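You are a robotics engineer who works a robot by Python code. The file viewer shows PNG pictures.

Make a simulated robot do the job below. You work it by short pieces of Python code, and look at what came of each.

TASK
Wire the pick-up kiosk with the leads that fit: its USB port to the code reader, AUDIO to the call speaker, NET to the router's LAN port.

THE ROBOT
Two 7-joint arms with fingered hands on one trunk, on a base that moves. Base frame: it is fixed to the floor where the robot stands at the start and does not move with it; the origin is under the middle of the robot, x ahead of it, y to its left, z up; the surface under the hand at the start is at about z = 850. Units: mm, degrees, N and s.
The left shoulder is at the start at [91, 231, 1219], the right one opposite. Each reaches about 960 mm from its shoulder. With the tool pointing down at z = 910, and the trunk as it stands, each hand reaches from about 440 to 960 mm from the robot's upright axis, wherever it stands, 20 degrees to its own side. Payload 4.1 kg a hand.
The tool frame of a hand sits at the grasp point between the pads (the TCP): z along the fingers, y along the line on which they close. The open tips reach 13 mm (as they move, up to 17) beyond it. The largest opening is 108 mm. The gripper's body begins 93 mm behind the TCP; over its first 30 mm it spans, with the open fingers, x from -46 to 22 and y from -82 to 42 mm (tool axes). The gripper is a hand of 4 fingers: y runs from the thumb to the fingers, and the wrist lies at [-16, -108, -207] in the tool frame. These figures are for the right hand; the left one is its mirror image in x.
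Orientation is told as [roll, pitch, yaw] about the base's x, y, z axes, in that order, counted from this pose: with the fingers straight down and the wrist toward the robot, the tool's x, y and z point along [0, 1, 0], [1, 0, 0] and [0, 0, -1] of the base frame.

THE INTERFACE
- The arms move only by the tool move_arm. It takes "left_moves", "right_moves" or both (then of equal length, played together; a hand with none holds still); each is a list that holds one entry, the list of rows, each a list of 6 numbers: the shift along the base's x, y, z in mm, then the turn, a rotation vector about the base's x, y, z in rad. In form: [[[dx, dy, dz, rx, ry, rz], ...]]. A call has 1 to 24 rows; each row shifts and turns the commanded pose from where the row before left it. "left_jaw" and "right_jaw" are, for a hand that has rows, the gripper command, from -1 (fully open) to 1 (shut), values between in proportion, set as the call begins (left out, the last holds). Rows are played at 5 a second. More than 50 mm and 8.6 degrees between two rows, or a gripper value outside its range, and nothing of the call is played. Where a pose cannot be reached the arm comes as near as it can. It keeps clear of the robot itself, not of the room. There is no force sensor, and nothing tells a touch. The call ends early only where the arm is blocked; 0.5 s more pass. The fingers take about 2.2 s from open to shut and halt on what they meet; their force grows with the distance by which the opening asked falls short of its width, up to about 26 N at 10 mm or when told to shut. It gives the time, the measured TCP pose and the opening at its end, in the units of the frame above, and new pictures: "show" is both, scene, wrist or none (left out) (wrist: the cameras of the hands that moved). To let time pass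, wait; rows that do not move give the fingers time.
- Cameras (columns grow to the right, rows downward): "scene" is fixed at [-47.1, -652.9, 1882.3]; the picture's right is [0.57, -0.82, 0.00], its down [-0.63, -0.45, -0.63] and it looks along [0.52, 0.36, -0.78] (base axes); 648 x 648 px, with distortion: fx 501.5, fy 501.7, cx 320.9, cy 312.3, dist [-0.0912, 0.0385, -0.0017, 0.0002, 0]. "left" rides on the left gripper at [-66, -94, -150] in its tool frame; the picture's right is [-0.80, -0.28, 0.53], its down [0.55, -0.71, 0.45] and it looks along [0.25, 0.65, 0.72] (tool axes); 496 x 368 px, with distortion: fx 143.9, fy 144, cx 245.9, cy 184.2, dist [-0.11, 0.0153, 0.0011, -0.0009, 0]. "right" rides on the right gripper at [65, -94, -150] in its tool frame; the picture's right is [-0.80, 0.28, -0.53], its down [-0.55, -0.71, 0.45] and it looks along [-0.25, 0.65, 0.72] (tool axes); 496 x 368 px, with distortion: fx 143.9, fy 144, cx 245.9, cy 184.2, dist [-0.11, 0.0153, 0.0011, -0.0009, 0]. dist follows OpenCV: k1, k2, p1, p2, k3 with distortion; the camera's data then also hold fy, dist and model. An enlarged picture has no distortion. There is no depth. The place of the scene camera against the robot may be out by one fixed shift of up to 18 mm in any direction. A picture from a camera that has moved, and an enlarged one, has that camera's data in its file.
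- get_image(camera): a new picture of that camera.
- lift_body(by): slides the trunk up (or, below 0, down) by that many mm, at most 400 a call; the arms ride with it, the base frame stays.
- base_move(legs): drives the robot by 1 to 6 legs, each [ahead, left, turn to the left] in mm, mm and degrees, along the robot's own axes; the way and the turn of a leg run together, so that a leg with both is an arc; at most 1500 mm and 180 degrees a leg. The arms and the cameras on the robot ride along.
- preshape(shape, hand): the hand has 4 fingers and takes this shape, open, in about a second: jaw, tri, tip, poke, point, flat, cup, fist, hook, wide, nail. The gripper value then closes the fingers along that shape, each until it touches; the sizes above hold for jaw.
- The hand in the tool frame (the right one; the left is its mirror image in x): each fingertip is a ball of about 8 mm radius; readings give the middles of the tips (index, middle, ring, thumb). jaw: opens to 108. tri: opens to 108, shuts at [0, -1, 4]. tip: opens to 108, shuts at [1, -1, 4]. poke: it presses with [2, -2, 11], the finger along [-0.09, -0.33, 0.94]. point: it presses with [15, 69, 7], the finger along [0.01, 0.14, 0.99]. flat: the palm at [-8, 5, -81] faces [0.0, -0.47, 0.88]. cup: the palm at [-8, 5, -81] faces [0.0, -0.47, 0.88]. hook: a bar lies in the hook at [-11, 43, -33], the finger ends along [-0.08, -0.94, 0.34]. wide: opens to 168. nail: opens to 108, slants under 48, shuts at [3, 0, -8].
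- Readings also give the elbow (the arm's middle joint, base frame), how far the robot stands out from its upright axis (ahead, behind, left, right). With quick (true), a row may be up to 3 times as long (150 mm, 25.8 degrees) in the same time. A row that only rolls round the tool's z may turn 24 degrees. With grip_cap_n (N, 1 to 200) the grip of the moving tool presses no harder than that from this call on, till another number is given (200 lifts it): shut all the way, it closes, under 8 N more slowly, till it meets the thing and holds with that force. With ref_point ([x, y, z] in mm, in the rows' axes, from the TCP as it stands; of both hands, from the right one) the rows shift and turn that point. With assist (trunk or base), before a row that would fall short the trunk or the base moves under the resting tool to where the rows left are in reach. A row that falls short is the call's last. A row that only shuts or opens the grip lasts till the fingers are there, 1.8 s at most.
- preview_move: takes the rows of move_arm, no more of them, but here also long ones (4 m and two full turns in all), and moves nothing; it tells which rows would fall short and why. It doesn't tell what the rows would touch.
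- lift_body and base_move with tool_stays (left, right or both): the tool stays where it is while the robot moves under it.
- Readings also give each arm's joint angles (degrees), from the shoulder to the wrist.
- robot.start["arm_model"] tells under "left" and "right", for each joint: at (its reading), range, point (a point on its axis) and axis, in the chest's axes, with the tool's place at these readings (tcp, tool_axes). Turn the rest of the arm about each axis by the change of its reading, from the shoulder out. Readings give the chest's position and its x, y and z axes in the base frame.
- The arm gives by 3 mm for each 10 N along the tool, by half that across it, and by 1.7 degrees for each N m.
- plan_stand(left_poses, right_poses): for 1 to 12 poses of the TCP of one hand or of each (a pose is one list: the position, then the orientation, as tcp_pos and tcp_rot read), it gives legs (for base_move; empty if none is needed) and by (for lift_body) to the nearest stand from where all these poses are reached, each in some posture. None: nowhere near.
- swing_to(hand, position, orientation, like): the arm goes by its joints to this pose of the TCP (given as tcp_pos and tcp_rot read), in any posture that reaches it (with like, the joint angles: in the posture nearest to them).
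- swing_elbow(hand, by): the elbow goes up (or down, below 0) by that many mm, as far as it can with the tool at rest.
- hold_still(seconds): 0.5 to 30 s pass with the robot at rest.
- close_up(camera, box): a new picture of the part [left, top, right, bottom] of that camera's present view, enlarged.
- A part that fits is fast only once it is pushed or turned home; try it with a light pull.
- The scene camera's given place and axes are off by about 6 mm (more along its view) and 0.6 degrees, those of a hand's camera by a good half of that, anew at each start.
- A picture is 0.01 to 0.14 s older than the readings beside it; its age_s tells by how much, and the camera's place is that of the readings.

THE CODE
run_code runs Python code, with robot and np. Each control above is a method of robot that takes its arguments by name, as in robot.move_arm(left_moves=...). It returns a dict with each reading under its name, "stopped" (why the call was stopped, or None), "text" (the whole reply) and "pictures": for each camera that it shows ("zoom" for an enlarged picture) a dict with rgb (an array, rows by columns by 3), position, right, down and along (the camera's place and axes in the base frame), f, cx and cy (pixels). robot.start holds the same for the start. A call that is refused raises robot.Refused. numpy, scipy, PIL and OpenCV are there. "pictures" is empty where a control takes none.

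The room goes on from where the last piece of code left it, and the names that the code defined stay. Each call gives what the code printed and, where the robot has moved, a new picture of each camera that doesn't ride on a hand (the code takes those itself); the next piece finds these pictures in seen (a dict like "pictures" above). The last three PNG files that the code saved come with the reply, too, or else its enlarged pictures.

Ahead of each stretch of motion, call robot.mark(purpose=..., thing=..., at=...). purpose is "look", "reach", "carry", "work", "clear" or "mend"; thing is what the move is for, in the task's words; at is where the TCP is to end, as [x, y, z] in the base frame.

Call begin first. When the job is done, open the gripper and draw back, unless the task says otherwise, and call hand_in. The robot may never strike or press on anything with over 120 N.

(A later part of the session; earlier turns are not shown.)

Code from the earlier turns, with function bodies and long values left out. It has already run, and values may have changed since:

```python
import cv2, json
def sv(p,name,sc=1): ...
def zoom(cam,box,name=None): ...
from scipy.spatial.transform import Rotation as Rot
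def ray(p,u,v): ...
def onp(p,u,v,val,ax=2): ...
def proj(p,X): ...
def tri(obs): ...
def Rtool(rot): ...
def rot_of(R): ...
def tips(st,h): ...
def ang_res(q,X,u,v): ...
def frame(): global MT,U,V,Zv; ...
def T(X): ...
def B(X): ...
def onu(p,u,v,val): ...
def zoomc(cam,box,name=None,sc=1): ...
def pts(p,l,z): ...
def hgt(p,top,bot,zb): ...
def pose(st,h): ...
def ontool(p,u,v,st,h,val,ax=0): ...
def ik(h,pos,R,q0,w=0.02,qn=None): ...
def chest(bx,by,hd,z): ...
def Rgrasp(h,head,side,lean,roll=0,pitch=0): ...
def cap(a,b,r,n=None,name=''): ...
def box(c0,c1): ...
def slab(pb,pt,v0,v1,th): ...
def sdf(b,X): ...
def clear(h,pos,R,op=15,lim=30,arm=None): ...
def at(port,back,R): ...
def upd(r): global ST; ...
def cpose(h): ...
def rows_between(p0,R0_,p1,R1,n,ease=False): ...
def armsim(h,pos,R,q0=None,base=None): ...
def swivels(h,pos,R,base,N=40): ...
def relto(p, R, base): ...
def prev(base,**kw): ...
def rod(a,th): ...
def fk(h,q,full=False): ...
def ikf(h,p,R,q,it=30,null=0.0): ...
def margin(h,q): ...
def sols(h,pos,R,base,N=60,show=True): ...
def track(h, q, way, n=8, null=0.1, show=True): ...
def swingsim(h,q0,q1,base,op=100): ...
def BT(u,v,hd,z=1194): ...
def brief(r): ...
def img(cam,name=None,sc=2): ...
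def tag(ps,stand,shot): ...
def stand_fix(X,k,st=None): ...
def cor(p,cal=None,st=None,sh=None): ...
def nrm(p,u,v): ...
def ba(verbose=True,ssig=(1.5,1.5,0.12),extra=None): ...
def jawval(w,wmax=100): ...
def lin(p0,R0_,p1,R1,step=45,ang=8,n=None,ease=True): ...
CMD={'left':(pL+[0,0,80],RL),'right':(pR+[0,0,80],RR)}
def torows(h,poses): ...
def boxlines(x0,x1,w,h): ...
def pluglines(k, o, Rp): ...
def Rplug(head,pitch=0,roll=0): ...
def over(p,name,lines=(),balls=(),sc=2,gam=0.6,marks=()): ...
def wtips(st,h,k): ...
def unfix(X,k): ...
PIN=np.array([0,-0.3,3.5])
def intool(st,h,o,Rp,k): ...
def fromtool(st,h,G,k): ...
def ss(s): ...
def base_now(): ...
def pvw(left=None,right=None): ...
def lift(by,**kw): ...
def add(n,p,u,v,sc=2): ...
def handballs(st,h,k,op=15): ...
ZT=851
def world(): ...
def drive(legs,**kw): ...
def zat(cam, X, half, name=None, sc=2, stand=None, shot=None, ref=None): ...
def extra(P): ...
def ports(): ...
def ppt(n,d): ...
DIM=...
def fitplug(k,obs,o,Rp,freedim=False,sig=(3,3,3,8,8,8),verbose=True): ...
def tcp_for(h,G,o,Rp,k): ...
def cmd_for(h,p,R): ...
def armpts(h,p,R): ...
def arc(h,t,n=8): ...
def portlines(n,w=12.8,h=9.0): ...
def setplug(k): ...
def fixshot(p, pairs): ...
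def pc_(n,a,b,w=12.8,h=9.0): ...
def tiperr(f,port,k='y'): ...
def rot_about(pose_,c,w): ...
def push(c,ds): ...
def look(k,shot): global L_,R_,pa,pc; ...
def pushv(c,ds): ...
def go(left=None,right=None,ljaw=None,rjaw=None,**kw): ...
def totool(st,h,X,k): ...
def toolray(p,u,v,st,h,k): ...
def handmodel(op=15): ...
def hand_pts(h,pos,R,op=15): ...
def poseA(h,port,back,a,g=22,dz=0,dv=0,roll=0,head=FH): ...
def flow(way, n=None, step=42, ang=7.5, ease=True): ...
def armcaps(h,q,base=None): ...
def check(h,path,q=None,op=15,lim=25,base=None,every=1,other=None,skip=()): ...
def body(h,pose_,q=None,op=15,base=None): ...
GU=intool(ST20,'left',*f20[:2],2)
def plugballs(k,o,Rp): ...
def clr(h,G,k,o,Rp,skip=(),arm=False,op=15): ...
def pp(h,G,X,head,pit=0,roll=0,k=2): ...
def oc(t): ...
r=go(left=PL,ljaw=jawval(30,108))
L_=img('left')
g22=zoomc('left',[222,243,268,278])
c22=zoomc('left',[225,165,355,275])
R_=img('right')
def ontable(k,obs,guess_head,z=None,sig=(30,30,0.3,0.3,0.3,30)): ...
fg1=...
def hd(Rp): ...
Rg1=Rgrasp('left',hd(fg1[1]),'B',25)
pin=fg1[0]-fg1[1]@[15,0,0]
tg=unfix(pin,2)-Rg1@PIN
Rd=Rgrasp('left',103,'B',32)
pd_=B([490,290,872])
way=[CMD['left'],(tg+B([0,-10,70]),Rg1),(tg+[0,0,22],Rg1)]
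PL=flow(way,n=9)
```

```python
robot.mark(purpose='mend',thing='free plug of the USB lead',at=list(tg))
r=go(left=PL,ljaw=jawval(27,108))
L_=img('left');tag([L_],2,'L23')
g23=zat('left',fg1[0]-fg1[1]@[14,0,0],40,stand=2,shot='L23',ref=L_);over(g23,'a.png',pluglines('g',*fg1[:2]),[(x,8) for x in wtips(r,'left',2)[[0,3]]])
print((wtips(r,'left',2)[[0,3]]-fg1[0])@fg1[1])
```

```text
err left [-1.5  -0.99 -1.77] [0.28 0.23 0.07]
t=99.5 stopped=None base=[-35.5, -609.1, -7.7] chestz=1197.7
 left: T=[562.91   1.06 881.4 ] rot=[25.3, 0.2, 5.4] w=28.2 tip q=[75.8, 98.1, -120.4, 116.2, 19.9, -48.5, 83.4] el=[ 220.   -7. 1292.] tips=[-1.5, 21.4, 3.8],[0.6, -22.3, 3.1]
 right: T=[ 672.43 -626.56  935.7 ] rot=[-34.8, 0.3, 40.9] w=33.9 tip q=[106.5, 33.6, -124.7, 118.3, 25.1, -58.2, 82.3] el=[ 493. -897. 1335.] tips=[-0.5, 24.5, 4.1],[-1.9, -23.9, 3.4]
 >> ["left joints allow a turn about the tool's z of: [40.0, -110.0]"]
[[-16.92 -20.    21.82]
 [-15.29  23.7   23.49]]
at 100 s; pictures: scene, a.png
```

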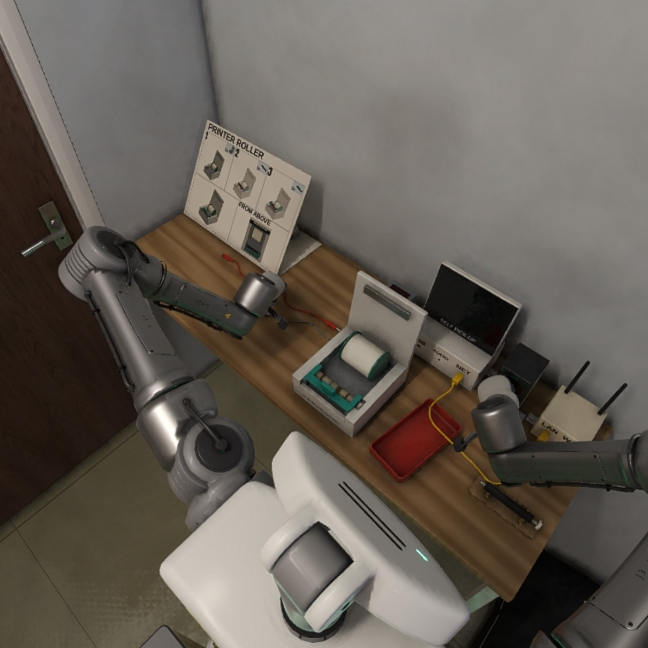

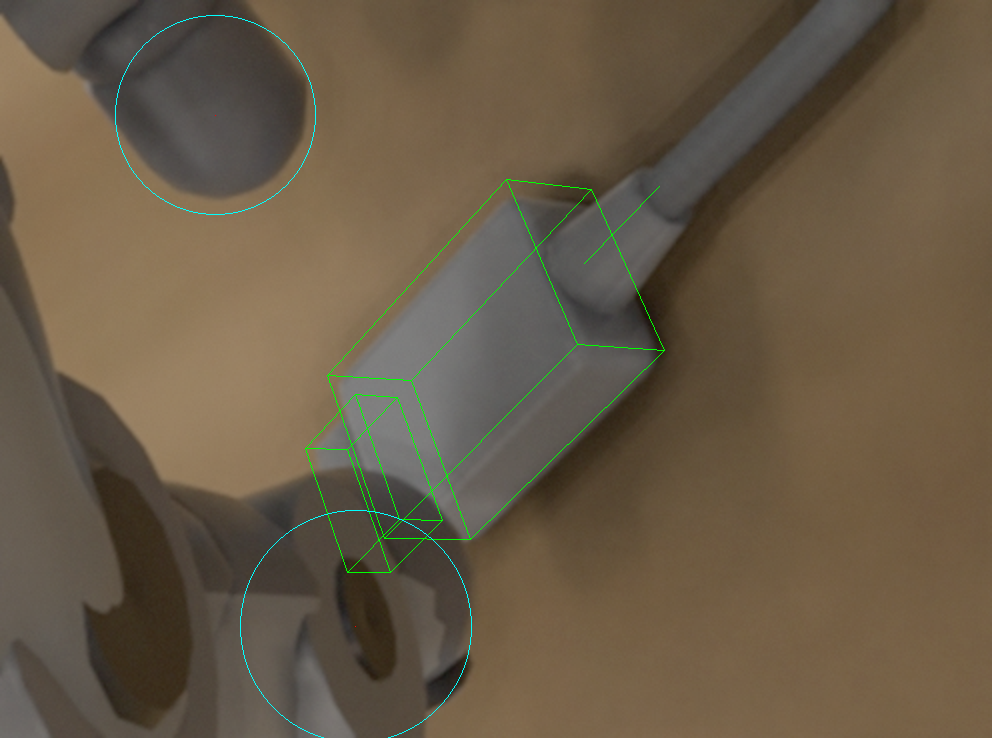

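```python
c=CMD['left'];d=fg1[1]@[1,-1.2,0]
r=go(left=[(c[0]+d*min(1,z/12)-[0,0,z],c[1]) for z in (5,12,18,22,24.5,24.5)])
print((wtips(r,'left',2)[[0,3]]-fg1[0])@fg1[1])
r=go(left=[CMD['left']],ljaw=1)
print((wtips(r,'left',2)[[0,3]]-fg1[0])@fg1[1]);ST24=r
L_=img('left');tag([L_],2,'L24')
g24=zat('left',fg1[0]-fg1[1]@[14,0,0],40,stand=2,shot='L24',ref=L_);over(g24,'a.png',pluglines('g',*fg1[:2]),[(x,8) for x in wtips(r,'left',2)[[0,3]]])
s24=zat('scene',fg1[0]-fg1[1]@[14,0,0],45,'b.png',sc=1)
```

```text
err left [-0.38 -1.87  4.23] [ 0.23 -0.28 -0.03]
t=101.0 stopped=None base=[-35.5, -609.2, -7.7] chestz=1198.9
 left: T=[564.98   1.42 862.9 ] rot=[25.2, -0.3, 5.3] w=28.4 tip q=[72.9, 96.1, -120.1, 113.9, 16.7, -47.5, 87.0] el=[ 228.  -11. 1281.] tips=[-0.7, 20.3, 4.4],[0.6, -22.3, 3.1]
 right: T=[ 672.08 -627.01  935.7 ] rot=[-34.8, 0.3, 40.9] w=33.9 tip q=[106.5, 33.5, -124.7, 118.2, 25.2, -58.2, 82.3] el=[ 493. -896. 1334.] tips=[-0.5, 24.5, 4.1],[-1.9, -23.9, 3.4]
 >> ["left joints allow a turn about the tool's z of: [40.0, -110.0]"]
[[-16.04 -21.04   3.3 ]
 [-15.31  21.56   4.79]]
 err left [-0.36 -2.06  4.63] [ 0.23 -0.28 -0.03]
t=101.7 stopped=None base=[-35.5, -609.1, -7.7] chestz=1198.9
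 left: T=[565.     1.22 863.3 ] rot=[25.2, -0.3, 5.3] w=21.4 tip q=[72.9, 96.1, -120.0, 114.0, 16.9, -47.6, 86.8] el=[ 228.  -11. 1281.] tips=[-0.6, 20.2, 5.5],[-0.1, -17.9, 3.0]
 right: T=[ 672.17 -626.9   935.8 ] rot=[-34.8, 0.3, 40.9] w=33.9 tip q=[106.5, 33.6, -124.7, 118.2, 25.2, -58.2, 82.3] el=[ 493. -896. 1334.] tips=[-0.5, 24.5, 4.1],[-1.9, -23.9, 3.4]
 >> ["left joints allow a turn about the tool's z of: [40.0, -110.0]"]
[[-15.68 -20.93   2.74]
 [-16.2   17.18   5.01]]
at 102 s; pictures: scene, a.png, b.png
```

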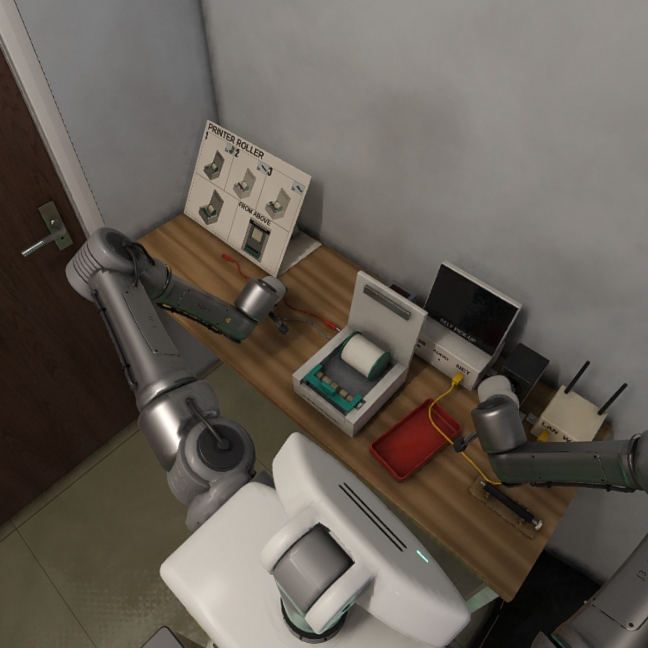

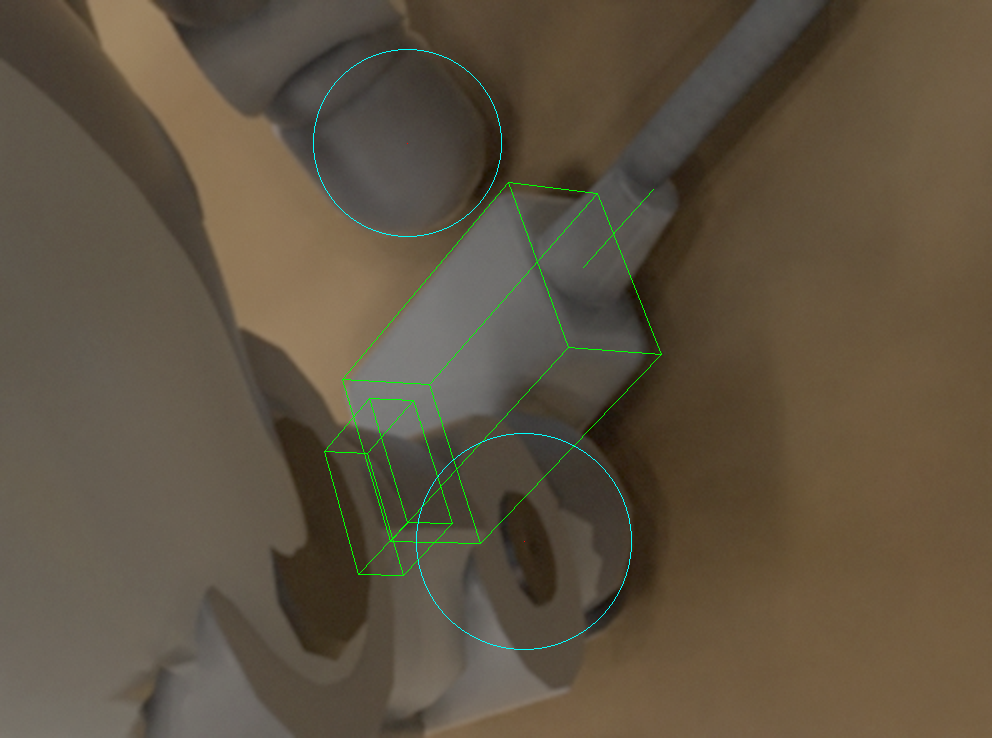

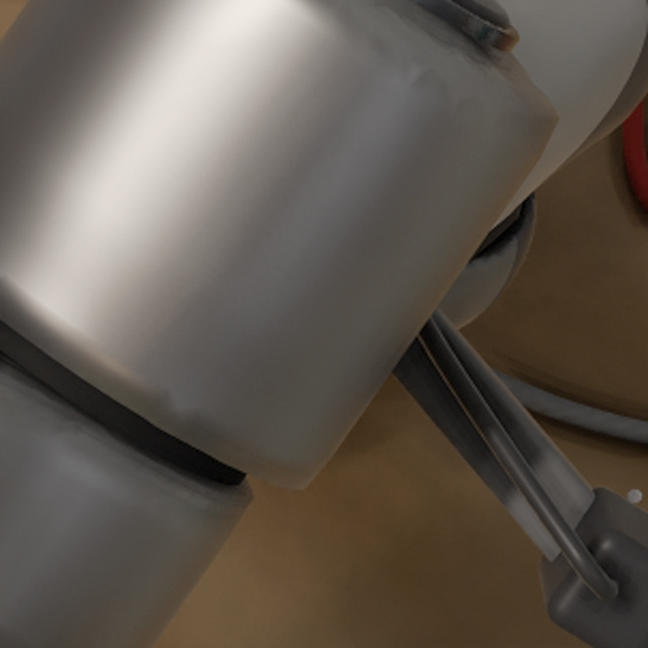

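```python
c=CMD['left']
r=go(left=[(c[0]+[0,0,z],c[1]) for z in (2.5,4.5,4.8,4.8,4.8,4.8,4.8)],ljaw=1,grip_cap_n=12)
print((wtips(r,'left',2)[[0,3]]-fg1[0])@fg1[1])
L_=img('left');tag([L_],2,'L25')
g25=zat('left',fg1[0]-fg1[1]@[14,0,0],40,stand=2,shot='L25',ref=L_);over(g25,'a.png',pluglines('g',*fg1[:2]),[(x,8) for x in wtips(r,'left',2)[[0,3]]])
```

```text
err left [-0.06 -0.41 -0.17] [0.18 0.22 0.07]
t=103.6 stopped=None base=[-35.6, -609.2, -7.7] chestz=1199.0
 left: T=[565.3    2.87 863.3 ] rot=[25.2, 0.2, 5.4] w=11.2 tip q=[73.2, 96.3, -120.0, 114.0, 17.7, -47.6, 86.0] el=[ 227.  -10. 1281.] tips=[-0.1, 14.3, 3.7],[0.3, -13.7, 3.0]
 right: T=[ 672.34 -626.67  935.8 ] rot=[-34.8, 0.3, 40.9] w=33.9 tip q=[106.6, 33.6, -124.7, 118.3, 25.1, -58.2, 82.3] el=[ 494. -897. 1336.] tips=[-0.5, 24.5, 4.1],[-1.9, -23.9, 3.4]
 >> ["left joints allow a turn about the tool's z of: [40.0, -110.0]"]
[[-14.41 -15.64   4.43]
 [-14.33  12.36   5.32]]
at 104 s; pictures: scene, a.png
```

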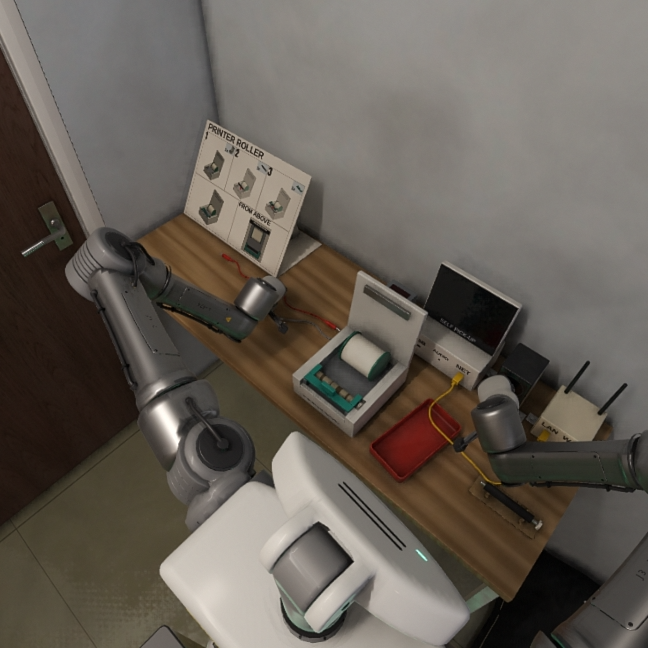

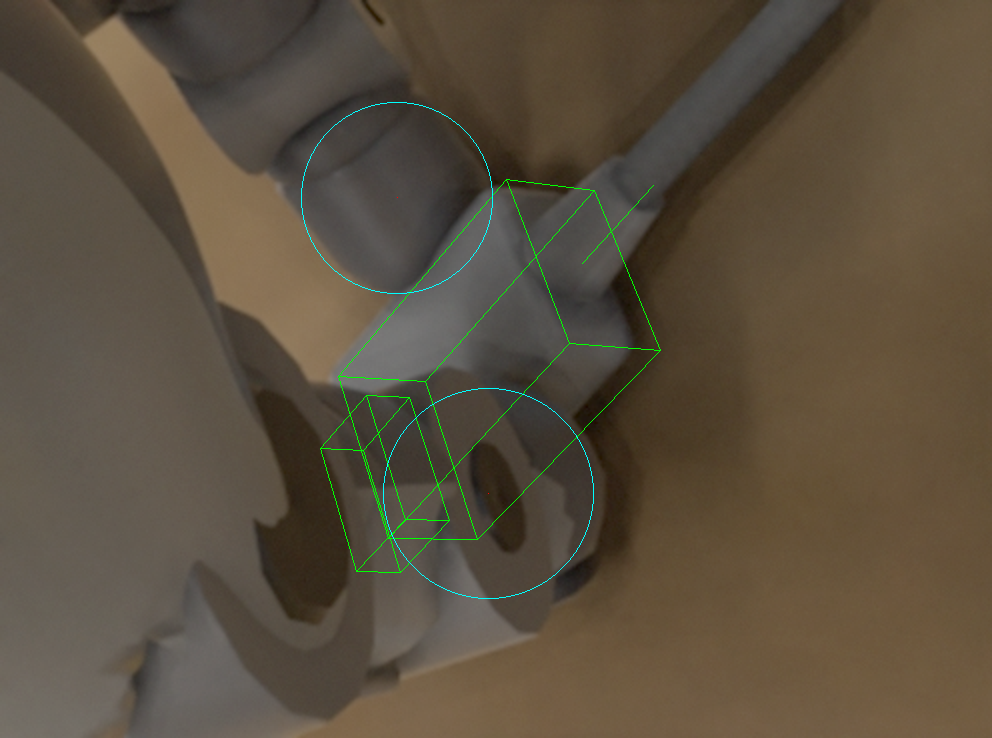

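```python
c=CMD['left'];pe_=B([497,292,T(c[0])[2]+6]);Re=Rgrasp('left',103,'B',27)
w_=Rot.from_matrix(Re@c[1].T).as_rotvec()
ss_=np.cumsum([0,4,7,9,10,10,10,10,11,12,13,15,17,19,21,22,22,22,20,17,13,9,5]);ss_=ss_/ss_[-1]
PL=[(c[0]+(pe_-c[0])*[s,s,0]+[0,0,min(6,4+20*s)],Rot.from_rotvec(w_*s).as_matrix()@c[1]) for s in ss_]
robot.mark(purpose='mend',thing='USB lead back onto the open table',at=list(pe_))
r=go(left=PL)
S26=zoomc('scene',[160,230,380,400],'a.png')
L_=img('left');tag([L_],2,'L26');over(L_,'b.png',gam=0.8)
```

```text
err left [-0.13 -0.43 -0.27] [-0.11  0.09  0.  ]
t=108.5 stopped=None base=[-35.5, -609.2, -7.7] chestz=1199.2
 left: T=[496.87 291.57 869.2 ] rot=[26.9, 0.1, 5.8] w=9.7 tip q=[42.6, 98.4, -102.0, 65.6, 3.4, 0.6, 93.5] el=[ 188.    9. 1246.] tips=[0.7, 15.2, 5.1],[-0.4, -12.1, 3.6]
 right: T=[ 672.42 -626.46  935.7 ] rot=[-34.8, 0.3, 40.9] w=33.9 tip q=[106.4, 33.7, -124.7, 118.3, 25.0, -58.2, 82.3] el=[ 492. -898. 1335.] tips=[-0.5, 24.5, 4.1],[-1.9, -23.9, 3.4]
 >> ["left joints allow a turn about the tool's z of: [40.0, -140.0]"]
at 109 s; pictures: scene, a.png, b.png
```

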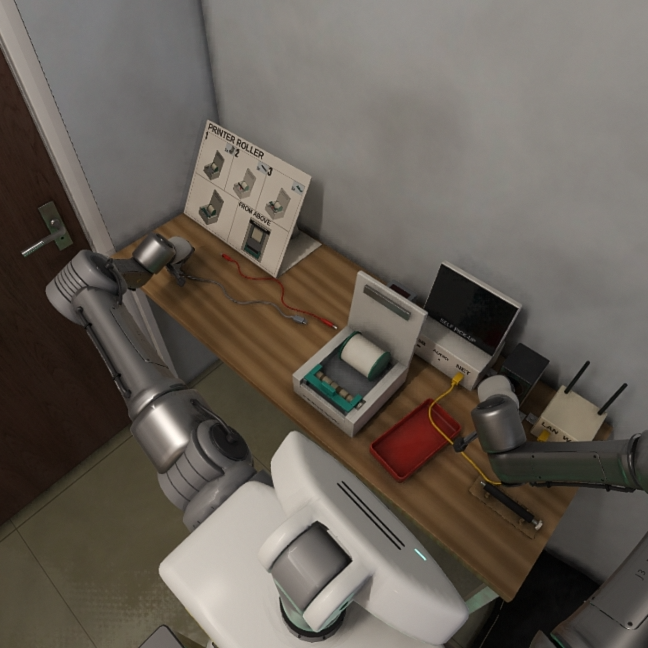

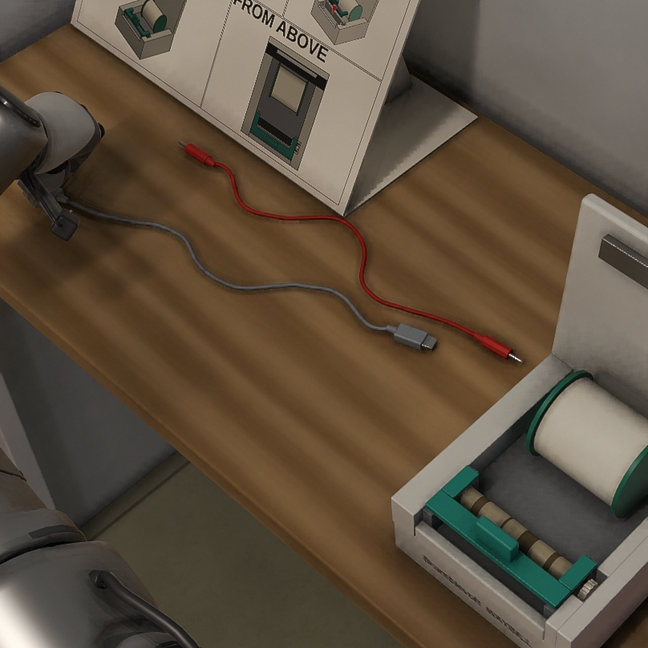

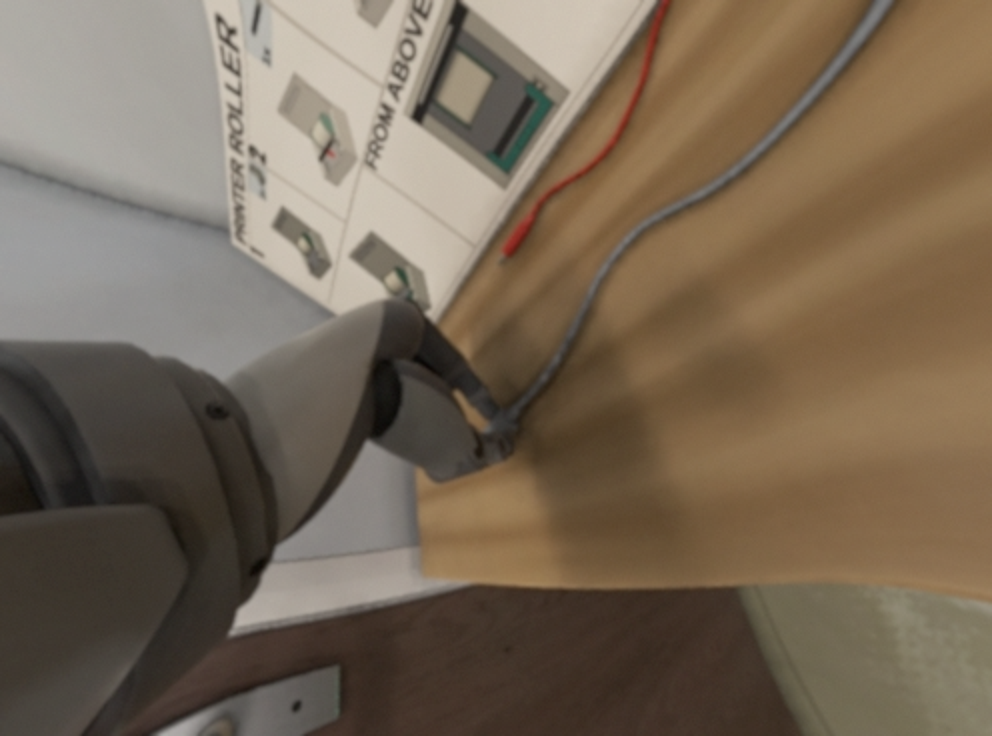

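```python
G26=zoomc('scene',[284,305,314,335],'a.png')
C26=zoomc('scene',[265,268,340,343],'b.png')
def redline(p,zc=ZT+1.8):
    a=p['rgb'].astype(float);m=((a[...,0]>70)&(a[...,0]>2.3*a[...,1])&(a[...,0]>2.3*a[...,2])).astype('uint8')
    dt=cv2.distanceTransform(m,cv2.DIST_L2,5);ridge=(dt>=cv2.dilate(dt,np.ones((3,3)))-0.3)&(dt>2)
    vs,us=np.nonzero(ridge);q=cor(p);X=np.array([T(onp(q,u,v,zc)) for u,v in zip(us,vs)]);wd=2*dt[vs,us]*np.linalg.norm(B(X[0])-q['position'])/p['f']
    return X,wd
Xr,wd=redline(C26)
for v0 in range(70,-150,-10):
    s=(Xr[:,1]<=v0+5)&(Xr[:,1]>v0-5)
    if s.sum()>2: k=np.polyfit(Xr[s,1],Xr[s,0],1);print(v0,round(np.polyval(k,v0),1),'dir',round(np.degrees(np.arctan2(-1,-k[0]))),'w',np.median(wd[s]).round(1))
```

```text
70 665.4 dir -64 w 3.3
60 668.5 dir -82 w 3.5
50 668.4 dir -98 w 3.7
40 666.2 dir -108 w 3.7
30 662.0 dir -118 w 3.8
20 655.3 dir -131 w 3.9
10 644.5 dir -143 w 3.4
0 631.8 dir -138 w 3.4
-10 624.4 dir -114 w 3.8
-20 621.6 dir -98 w 4.2
-30 620.8 dir -90 w 3.7
-40 622.3 dir -72 w 3.5
-50 626.2 dir -68 w 3.4
-60 630.0 dir -69 w 3.4
-70 634.0 dir -68 w 3.4
-80 638.1 dir -68 w 3.5
-90 641.7 dir -72 w 3.8
-100 644.7 dir -75 w 3.8
-110 646.9 dir -81 w 4.1
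-120 648.5 dir -81 w 4.1
-130 649.8 dir -84 w 6.9
-140 651.1 dir -82 w 11.0
at 109 s; pictures: a.png, b.png
```

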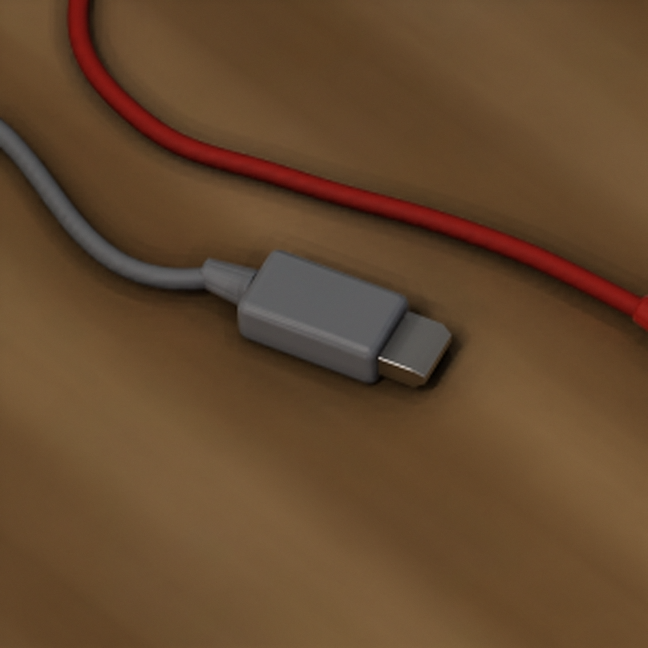

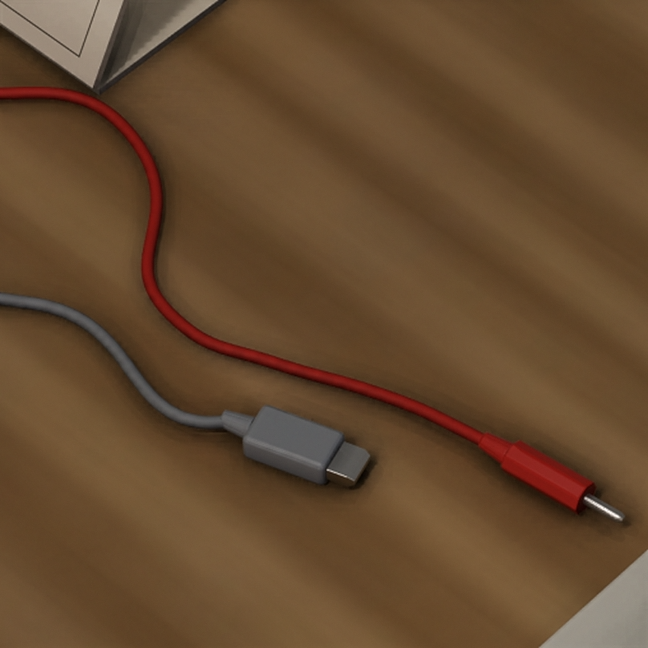

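```python
fg2=ontable('g',[(G26,'r+t',274,253),(G26,'r-t',241,306),(G26,'r-b',242,337),(G26,'f+t',406,296),(G26,'f-t',374,349),(G26,'f-b',373,381),(G26,'c+t',444,323),(G26,'c-t',415,371)],-68)
Rg2=Rgrasp('left',hd(fg2[1]),'A',-6.5);pin=fg2[0]-fg2[1]@[19.3,0,0];pin[2]=859
tg=unfix(pin,2)-Rg2@PIN
c=CMD['left']
robot.mark(purpose='clear',thing='free plug of the USB lead',at=list(c[0]))
r=go(left=[(c[0]-[0,0,z],c[1]) for z in (3,5)])
r=go(left=[CMD['left']],ljaw=jawval(27,108))
robot.mark(purpose='reach',thing='plug of the USB lead for the kiosk',at=list(tg))
c=CMD['left']
PL=flow([c,(c[0]+B([4,-14,32]),c[1]),(B([560,60,925]),Rgrasp('left',106,'B',14)),(tg+B([-3,12,48]),Rg2),(tg+[0,0,20],Rg2)],n=15)
r=go(left=PL)
L_=img('left');tag([L_],2,'L27')
g27=zat('left',fg2[0]-fg2[1]@[12,0,0],40,stand=2,shot='L27',ref=L_);over(g27,'a.png',pluglines('g',*fg2[:2]),[(x,8) for x in wtips(r,'left',2)[[0,3]]])
print((wtips(r,'left',2)[[0,3]]-fg2[0])@fg2[1])
s27=zat('scene',fg2[0]-fg2[1]@[12,0,0],50);over(s27,'b.png',pluglines('g',*fg2[:2]),[(x,8) for x in wtips(r,'left',2)[[0,3]]],sc=1.2)
```

```text
plug at [612.34 -99.   855.45] roll,pitch(up),head [ -0.04   0.11 -71.8 ] delta [-0.89 -1.17 -0.02 -0.05 -0.11 -3.8 ] dims [27.41 15.29  8.93  8.21 11.78  4.48 10.  ] 
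 res [0.5 0.4 0.5 0.1 0.9 0.1 0.6 0.9]
 err left [ 0.04 -1.72  0.53] [-0.1  -0.01 -0.  ]
t=109.9 stopped=None base=[-35.5, -609.1, -7.7] chestz=1199.2
 left: T=[497.04 290.28 865.  ] rot=[26.9, 0.0, 5.8] w=9.8 tip q=[39.8, 98.0, -98.9, 65.6, 3.4, 0.1, 93.0] el=[ 188.    6. 1244.] tips=[0.7, 15.2, 5.1],[-0.4, -12.1, 3.6]
 right: T=[ 672.33 -626.58  935.7 ] rot=[-34.8, 0.3, 40.9] w=33.9 tip q=[106.4, 33.7, -124.7, 118.3, 25.0, -58.2, 82.3] el=[ 492. -898. 1335.] tips=[-0.5, 24.5, 4.1],[-1.9, -23.9, 3.4]
 >> ["left joints allow a turn about the tool's z of: [50.0, -140.0]"]
 err left [ 0.04 -1.72  0.43] [-0.1  -0.01 -0.  ]
t=111.6 stopped=None base=[-35.5, -609.1, -7.7] chestz=1199.2
 left: T=[497.04 290.28 864.9 ] rot=[26.9, 0.0, 5.8] w=27.9 tip q=[39.8, 98.0, -98.9, 65.5, 3.4, 0.1, 93.0] el=[ 188.    6. 1244.] tips=[0.8, 21.9, 3.7],[1.0, -21.8, 3.3]
 right: T=[ 672.33 -626.58  935.7 ] rot=[-34.8, 0.3, 40.9] w=33.9 tip q=[106.4, 33.7, -124.7, 118.3, 25.0, -58.2, 82.3] el=[ 492. -898. 1335.] tips=[-0.5, 24.5, 4.1],[-1.9, -23.9, 3.4]
 >> ["left joints allow a turn about the tool's z of: [50.0, -140.0]"]
 err left [-3.54 -2.61  2.52] [-0.02  0.1   0.1 ]
t=115.2 stopped=None base=[-35.5, -609.1, -7.7] chestz=1198.5
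 left: T=[601.75 -82.23 885.  ] rot=[6.5, 0.1, 11.1] w=27.4 tip q=[79.9, 94.7, -119.5, 117.3, 28.0, -42.0, 95.2] el=[ 245.  -15. 1293.] tips=[-1.2, 21.2, 3.9],[1.0, -21.8, 3.3]
 right: T=[ 672.23 -626.59  935.8 ] rot=[-34.8, 0.3, 40.9] w=33.9 tip q=[106.7, 33.7, -124.7, 118.5, 25.3, -58.2, 82.2] el=[ 493. -896. 1335.] tips=[-0.5, 24.5, 4.1],[-1.9, -23.9, 3.4]
 >> ["left joints allow a turn about the tool's z of: [30.0, -110.0]"]
[[-16.74  17.29  25.55]
 [-18.86 -25.71  26.44]]
at 115 s; pictures: scene, a.png, b.png
```

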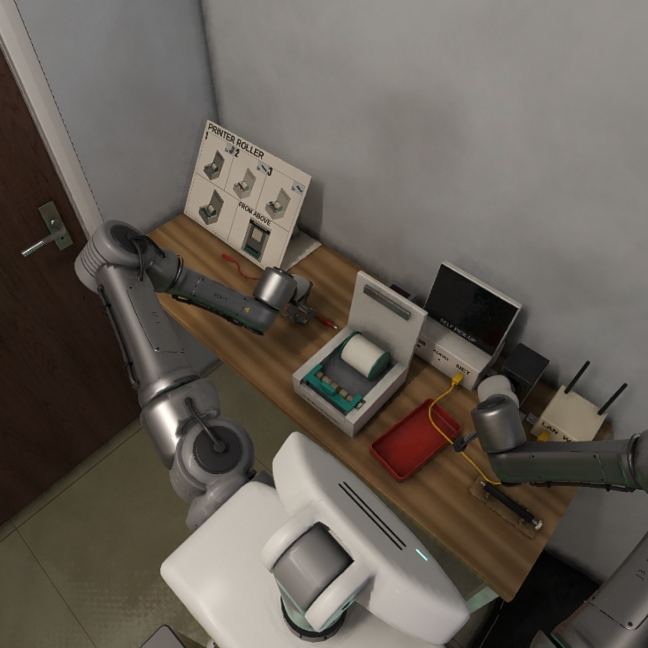

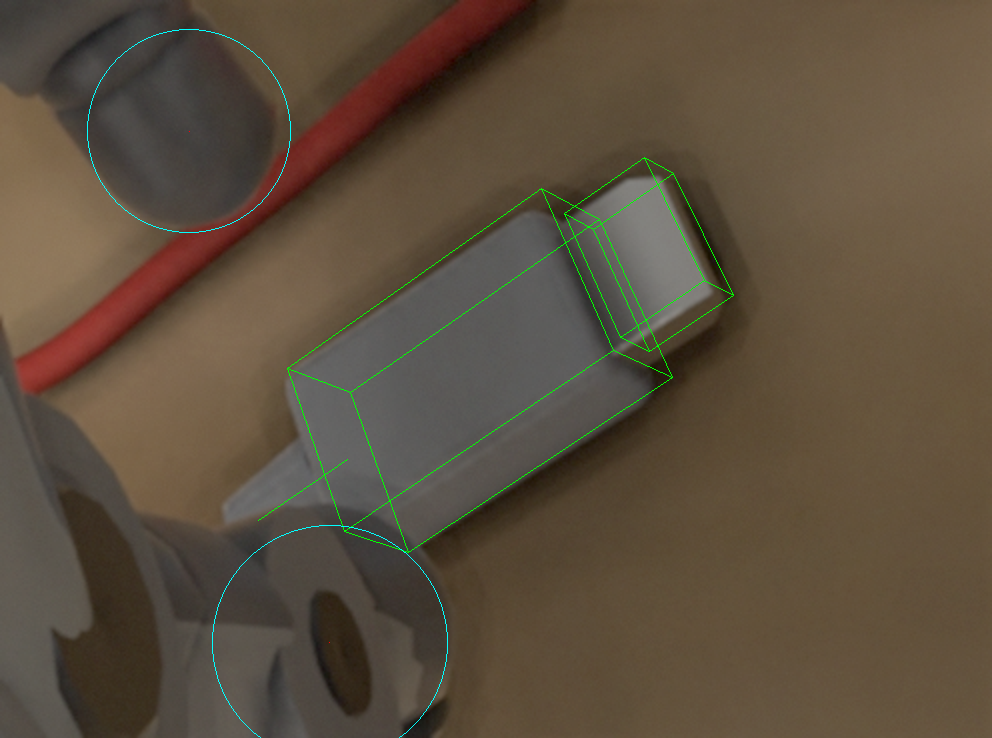

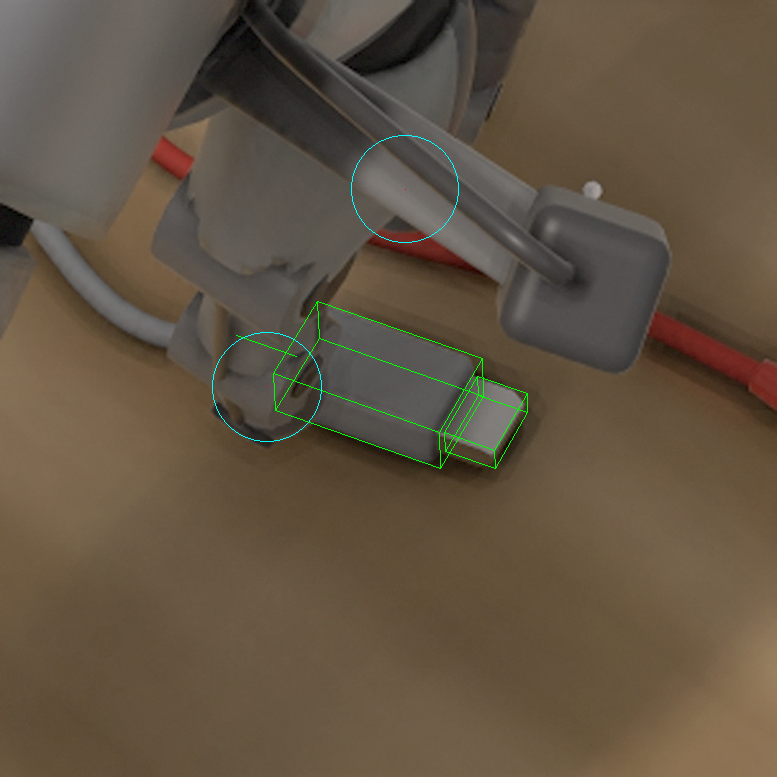

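```python
c=CMD['left'];d=fg2[1]@[-2.7,2.6,0]
r=go(left=[(c[0]+d*min(1,z/12)-[0,0,z],c[1]) for z in (5,12,18,21.5,23,23)],ljaw=jawval(24,108))
print((wtips(r,'left',2)[[0,3]]-fg2[0])@fg2[1])
r=go(left=[CMD['left']],ljaw=1,grip_cap_n=9)
print((wtips(r,'left',2)[[0,3]]-fg2[0])@fg2[1]);ST28=r
L_=img('left');tag([L_],2,'L28')
g28=zat('left',fg2[0]-fg2[1]@[12,0,0],40,stand=2,shot='L28',ref=L_);over(g28,'a.png',pluglines('g',*fg2[:2]),[(x,8) for x in wtips(r,'left',2)[[0,3]]])
s28=zat('scene',fg2[0]-fg2[1]@[12,0,0],50);over(s28,'b.png',pluglines('g',*fg2[:2]),[(x,8) for x in wtips(r,'left',2)[[0,3]]],sc=1.2)
```

```text
err left [-1.95 -0.34  3.43] [0.  0.  0.1]
t=117.0 stopped=None base=[-35.6, -609.1, -7.7] chestz=1198.5
 left: T=[604.97 -76.58 862.9 ] rot=[6.5, 0.0, 11.1] w=24.0 tip q=[76.5, 92.9, -118.8, 114.6, 24.8, -40.1, 98.0] el=[ 252.  -17. 1282.] tips=[-0.1, 18.6, 4.1],[0.3, -20.1, 3.1]
 right: T=[ 672.06 -626.81  935.7 ] rot=[-34.8, 0.3, 40.9] w=33.9 tip q=[106.7, 33.7, -124.7, 118.3, 25.3, -58.2, 82.2] el=[ 495. -896. 1337.] tips=[-0.5, 24.5, 4.1],[-1.9, -23.9, 3.4]
 >> ["left joints allow a turn about the tool's z of: [40.0, -110.0]"]
[[-22.25  19.54   3.43]
 [-22.53 -19.16   4.43]]
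 err left [-0.37 -0.94  5.63] [ 0.25 -0.26  0.1 ]
t=117.7 stopped=None base=[-35.5, -609.1, -7.7] chestz=1198.5
 left: T=[606.56 -77.19 865.1 ] rot=[6.7, -0.3, 11.1] w=11.0 tip q=[76.4, 92.9, -118.7, 114.5, 24.4, -40.2, 98.4] el=[ 250.  -15. 1281.] tips=[-0.4, 17.3, 5.0],[-0.2, -14.4, 2.9]
 right: T=[ 672.25 -626.69  935.7 ] rot=[-34.8, 0.3, 40.9] w=33.9 tip q=[106.7, 33.7, -124.7, 118.4, 25.3, -58.2, 82.2] el=[ 495. -896. 1337.] tips=[-0.5, 24.5, 4.1],[-1.9, -23.9, 3.4]
 >> ["left joints allow a turn about the tool's z of: [40.0, -110.0]"]
[[-20.99  19.58   4.79]
 [-20.95 -12.13   6.7 ]]
at 118 s; pictures: scene, a.png, b.png
```

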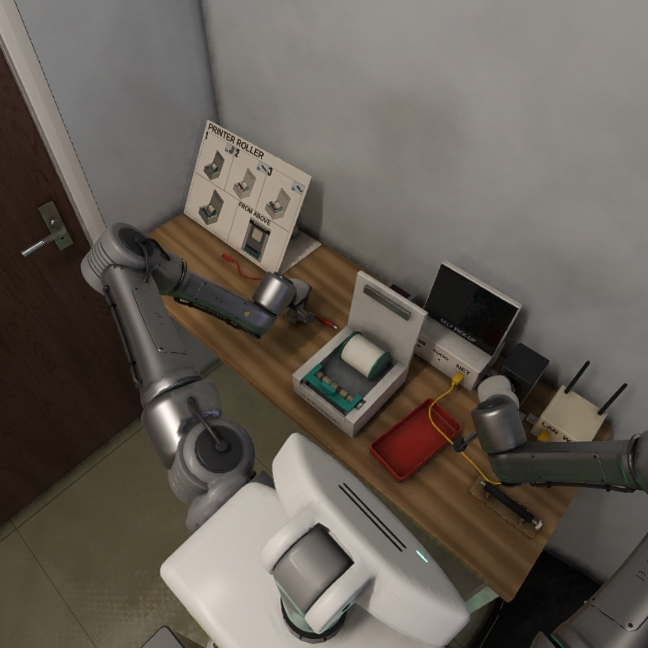

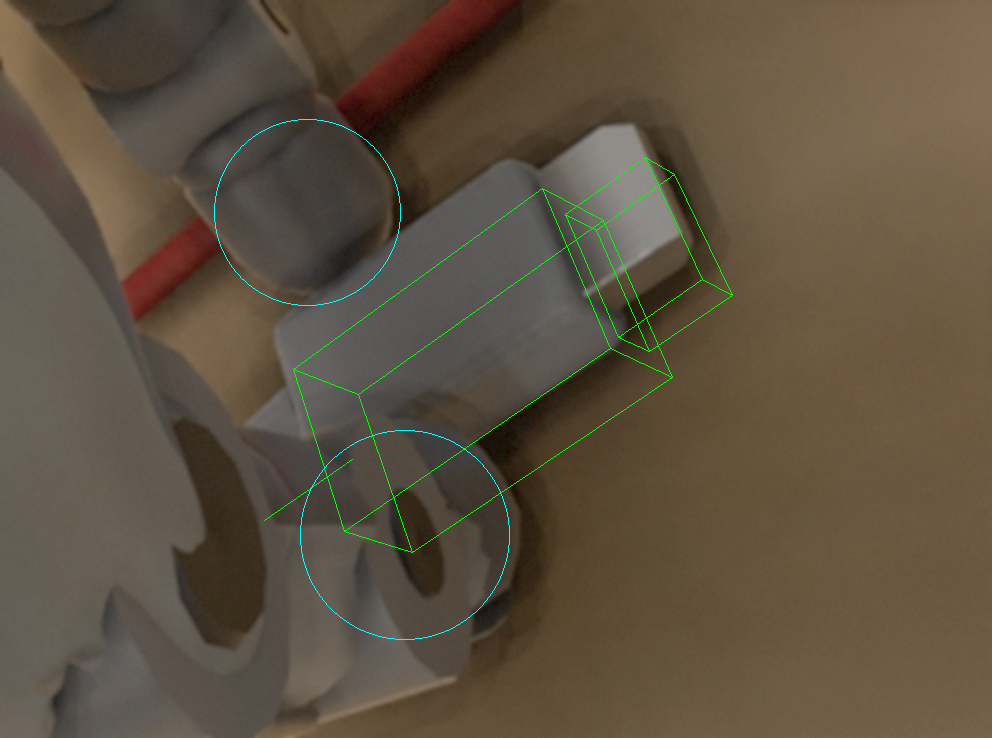

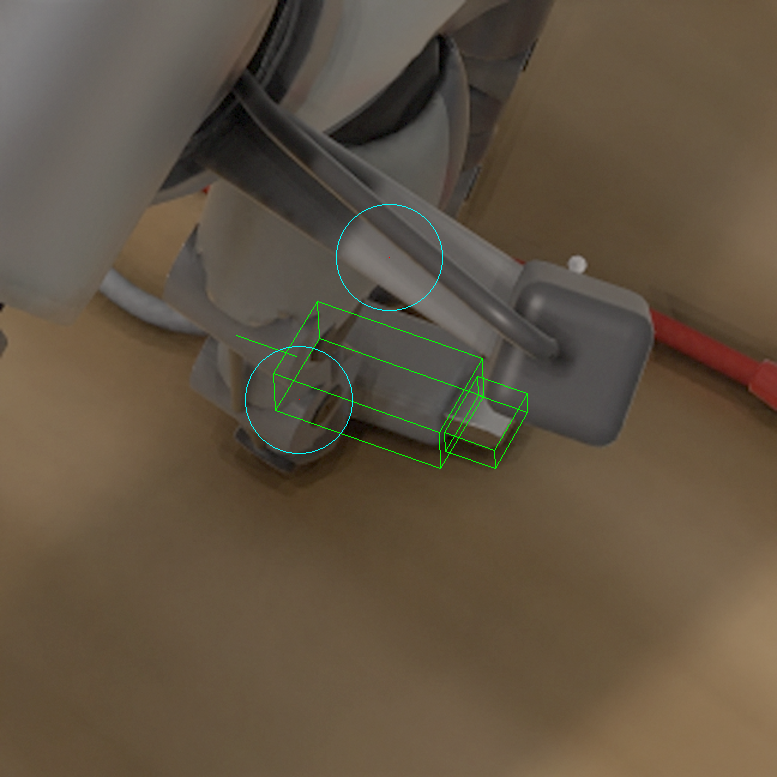

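```python
g28b=zat('left',fg2[0]-fg2[1]@[8,-4,0],27,'a.png',stand=2,shot='L28',ref=L_)
og=[(g28,'f+t',508,161),(g28,'f-b',620,343),(g28,'r+t',278,328),(g28,'c+t',603,126),(g28,'c-t',666,241),(g28,'c-b',690,268)]
f28=fitplug('g',og,fg2[0]+fg2[1]@[-1,4,0.5],fg2[1],sig=(3,3,1,15,3,5))
print((wtips(r,'left',2)[[0,3]]-f28[0])@f28[1])
over(g28b,'b.png',pluglines('g',*f28[:2]))
```

```text
plug at [615.85 -96.22 856.03] roll,pitch(up),head [ -2.02   1.29 -73.82] delta [-0.54  0.2   0.09 -2.   -1.14 -2.04] dims [27.41 15.29  8.93  8.21 11.78  4.48 10.  ] 
 res [0.3 0.3 0.2 0.6 0.8 0.4]
[[-19.89  14.52   5.11]
 [-18.68 -17.22   5.91]]
at 118 s; pictures: a.png, b.png
```

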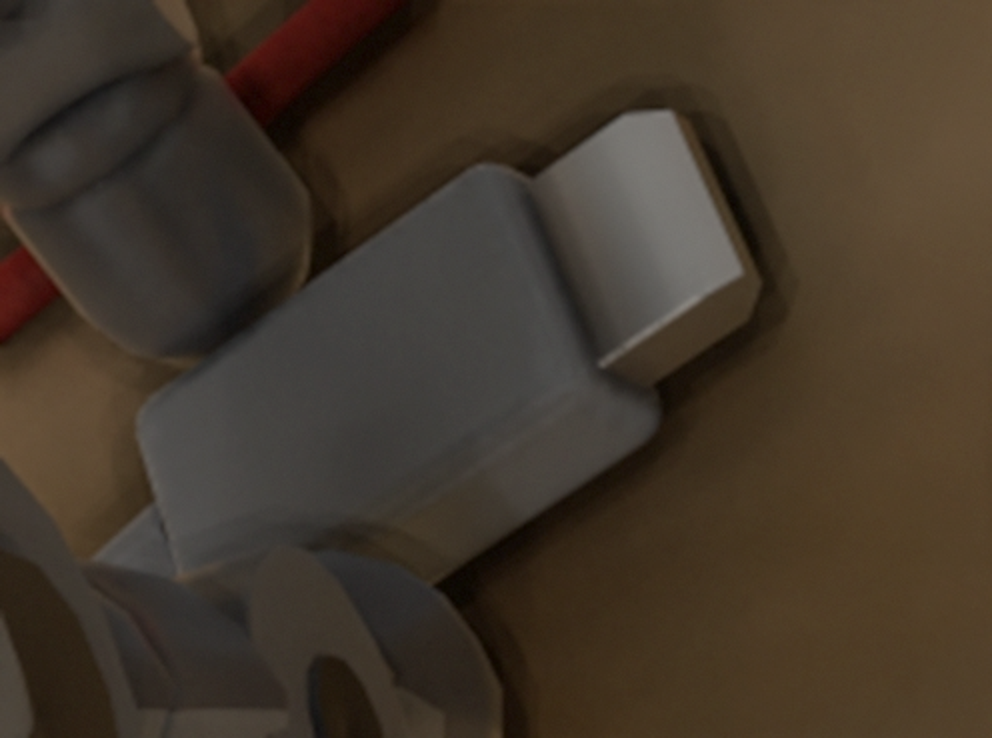

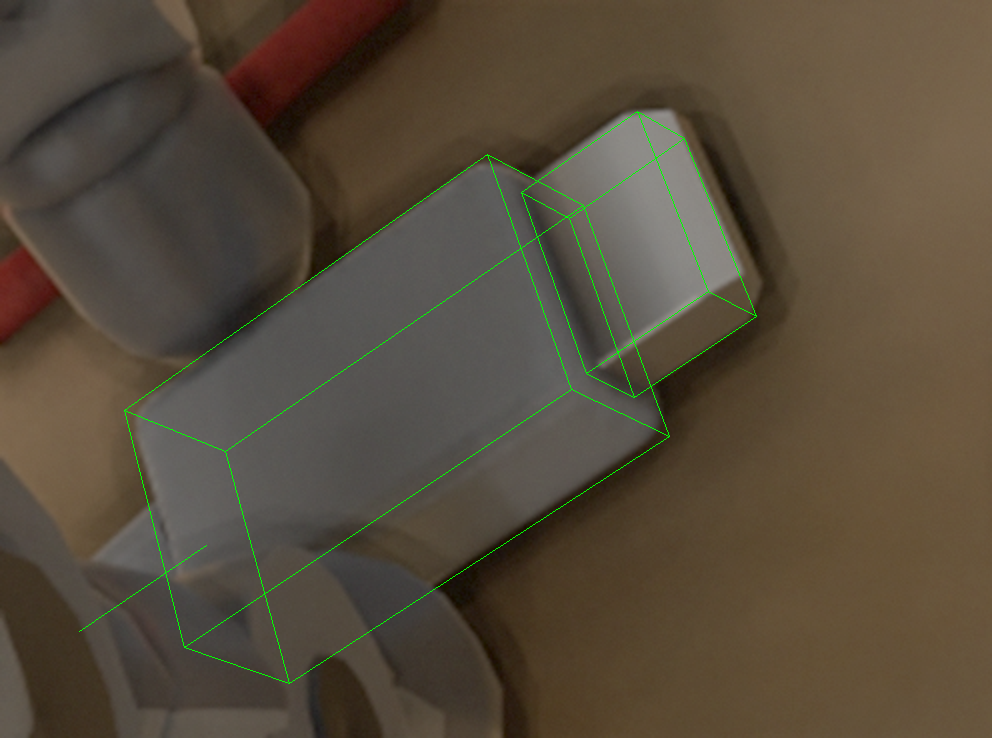

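```python
GU=intool(ST28,'left',f28[0]+f28[1]@[0,-1.5,0],f28[1],2)
Rs=Rplug(-90);os_=B([621.6,-43.5,ZT+4.5+3.6+3])
t=tcp_for('left',GU,os_,Rs,2);t=(t[0]-B([-1.5,-1,3.0]),t[1])
c=CMD['left']
robot.mark(purpose='mend',thing='lower grip on the USB plug',at=list(t[0]))
PL=[(c[0]+[0,0,z],c[1]) for z in (1.5,3,4.5)]+flow([(c[0]+[0,0,4.5],c[1]),(c[0]+B([3,8,13]),c[1]),(t[0]+[0,0,4],t[1]),t],n=8)
r=go(left=PL);ST29=r
o,Rp=fromtool(r,'left',GU,2);print(T(o),hd(Rp))
L_=img('left');tag([L_],2,'L29')
g29=zat('left',o-Rp@[8,0,0],36,stand=2,shot='L29',ref=L_);over(g29,'a.png',gam=0.7)
s29=zat('scene',o-Rp@[8,0,0],45,'b.png',sc=1)
```

```text
err left [-3.19 -3.12  1.1 ] [ 0.21  0.25 -0.01]
t=120.3 stopped=None base=[-35.5, -609.1, -7.7] chestz=1197.3
 left: T=[616.93 -25.28 869.6 ] rot=[8.1, -2.1, -5.1] w=8.9 tip q=[72.6, 96.2, -117.1, 104.2, 19.0, -19.3, 85.4] el=[ 229.  -11. 1280.] tips=[0.2, 14.1, 4.7],[-0.5, -12.5, 3.2]
 right: T=[ 672.43 -626.56  935.7 ] rot=[-34.8, 0.3, 40.9] w=33.9 tip q=[106.7, 33.7, -124.7, 118.4, 25.3, -58.2, 82.2] el=[ 493. -897. 1337.] tips=[-0.5, 24.5, 4.1],[-1.9, -23.9, 3.4]
 >> ["left joints allow a turn about the tool's z of: [350.0, -130.0]"]
[619.86 -45.58 860.13] -90.00920604578283
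at 120 s; pictures: scene, a.png, b.png
```

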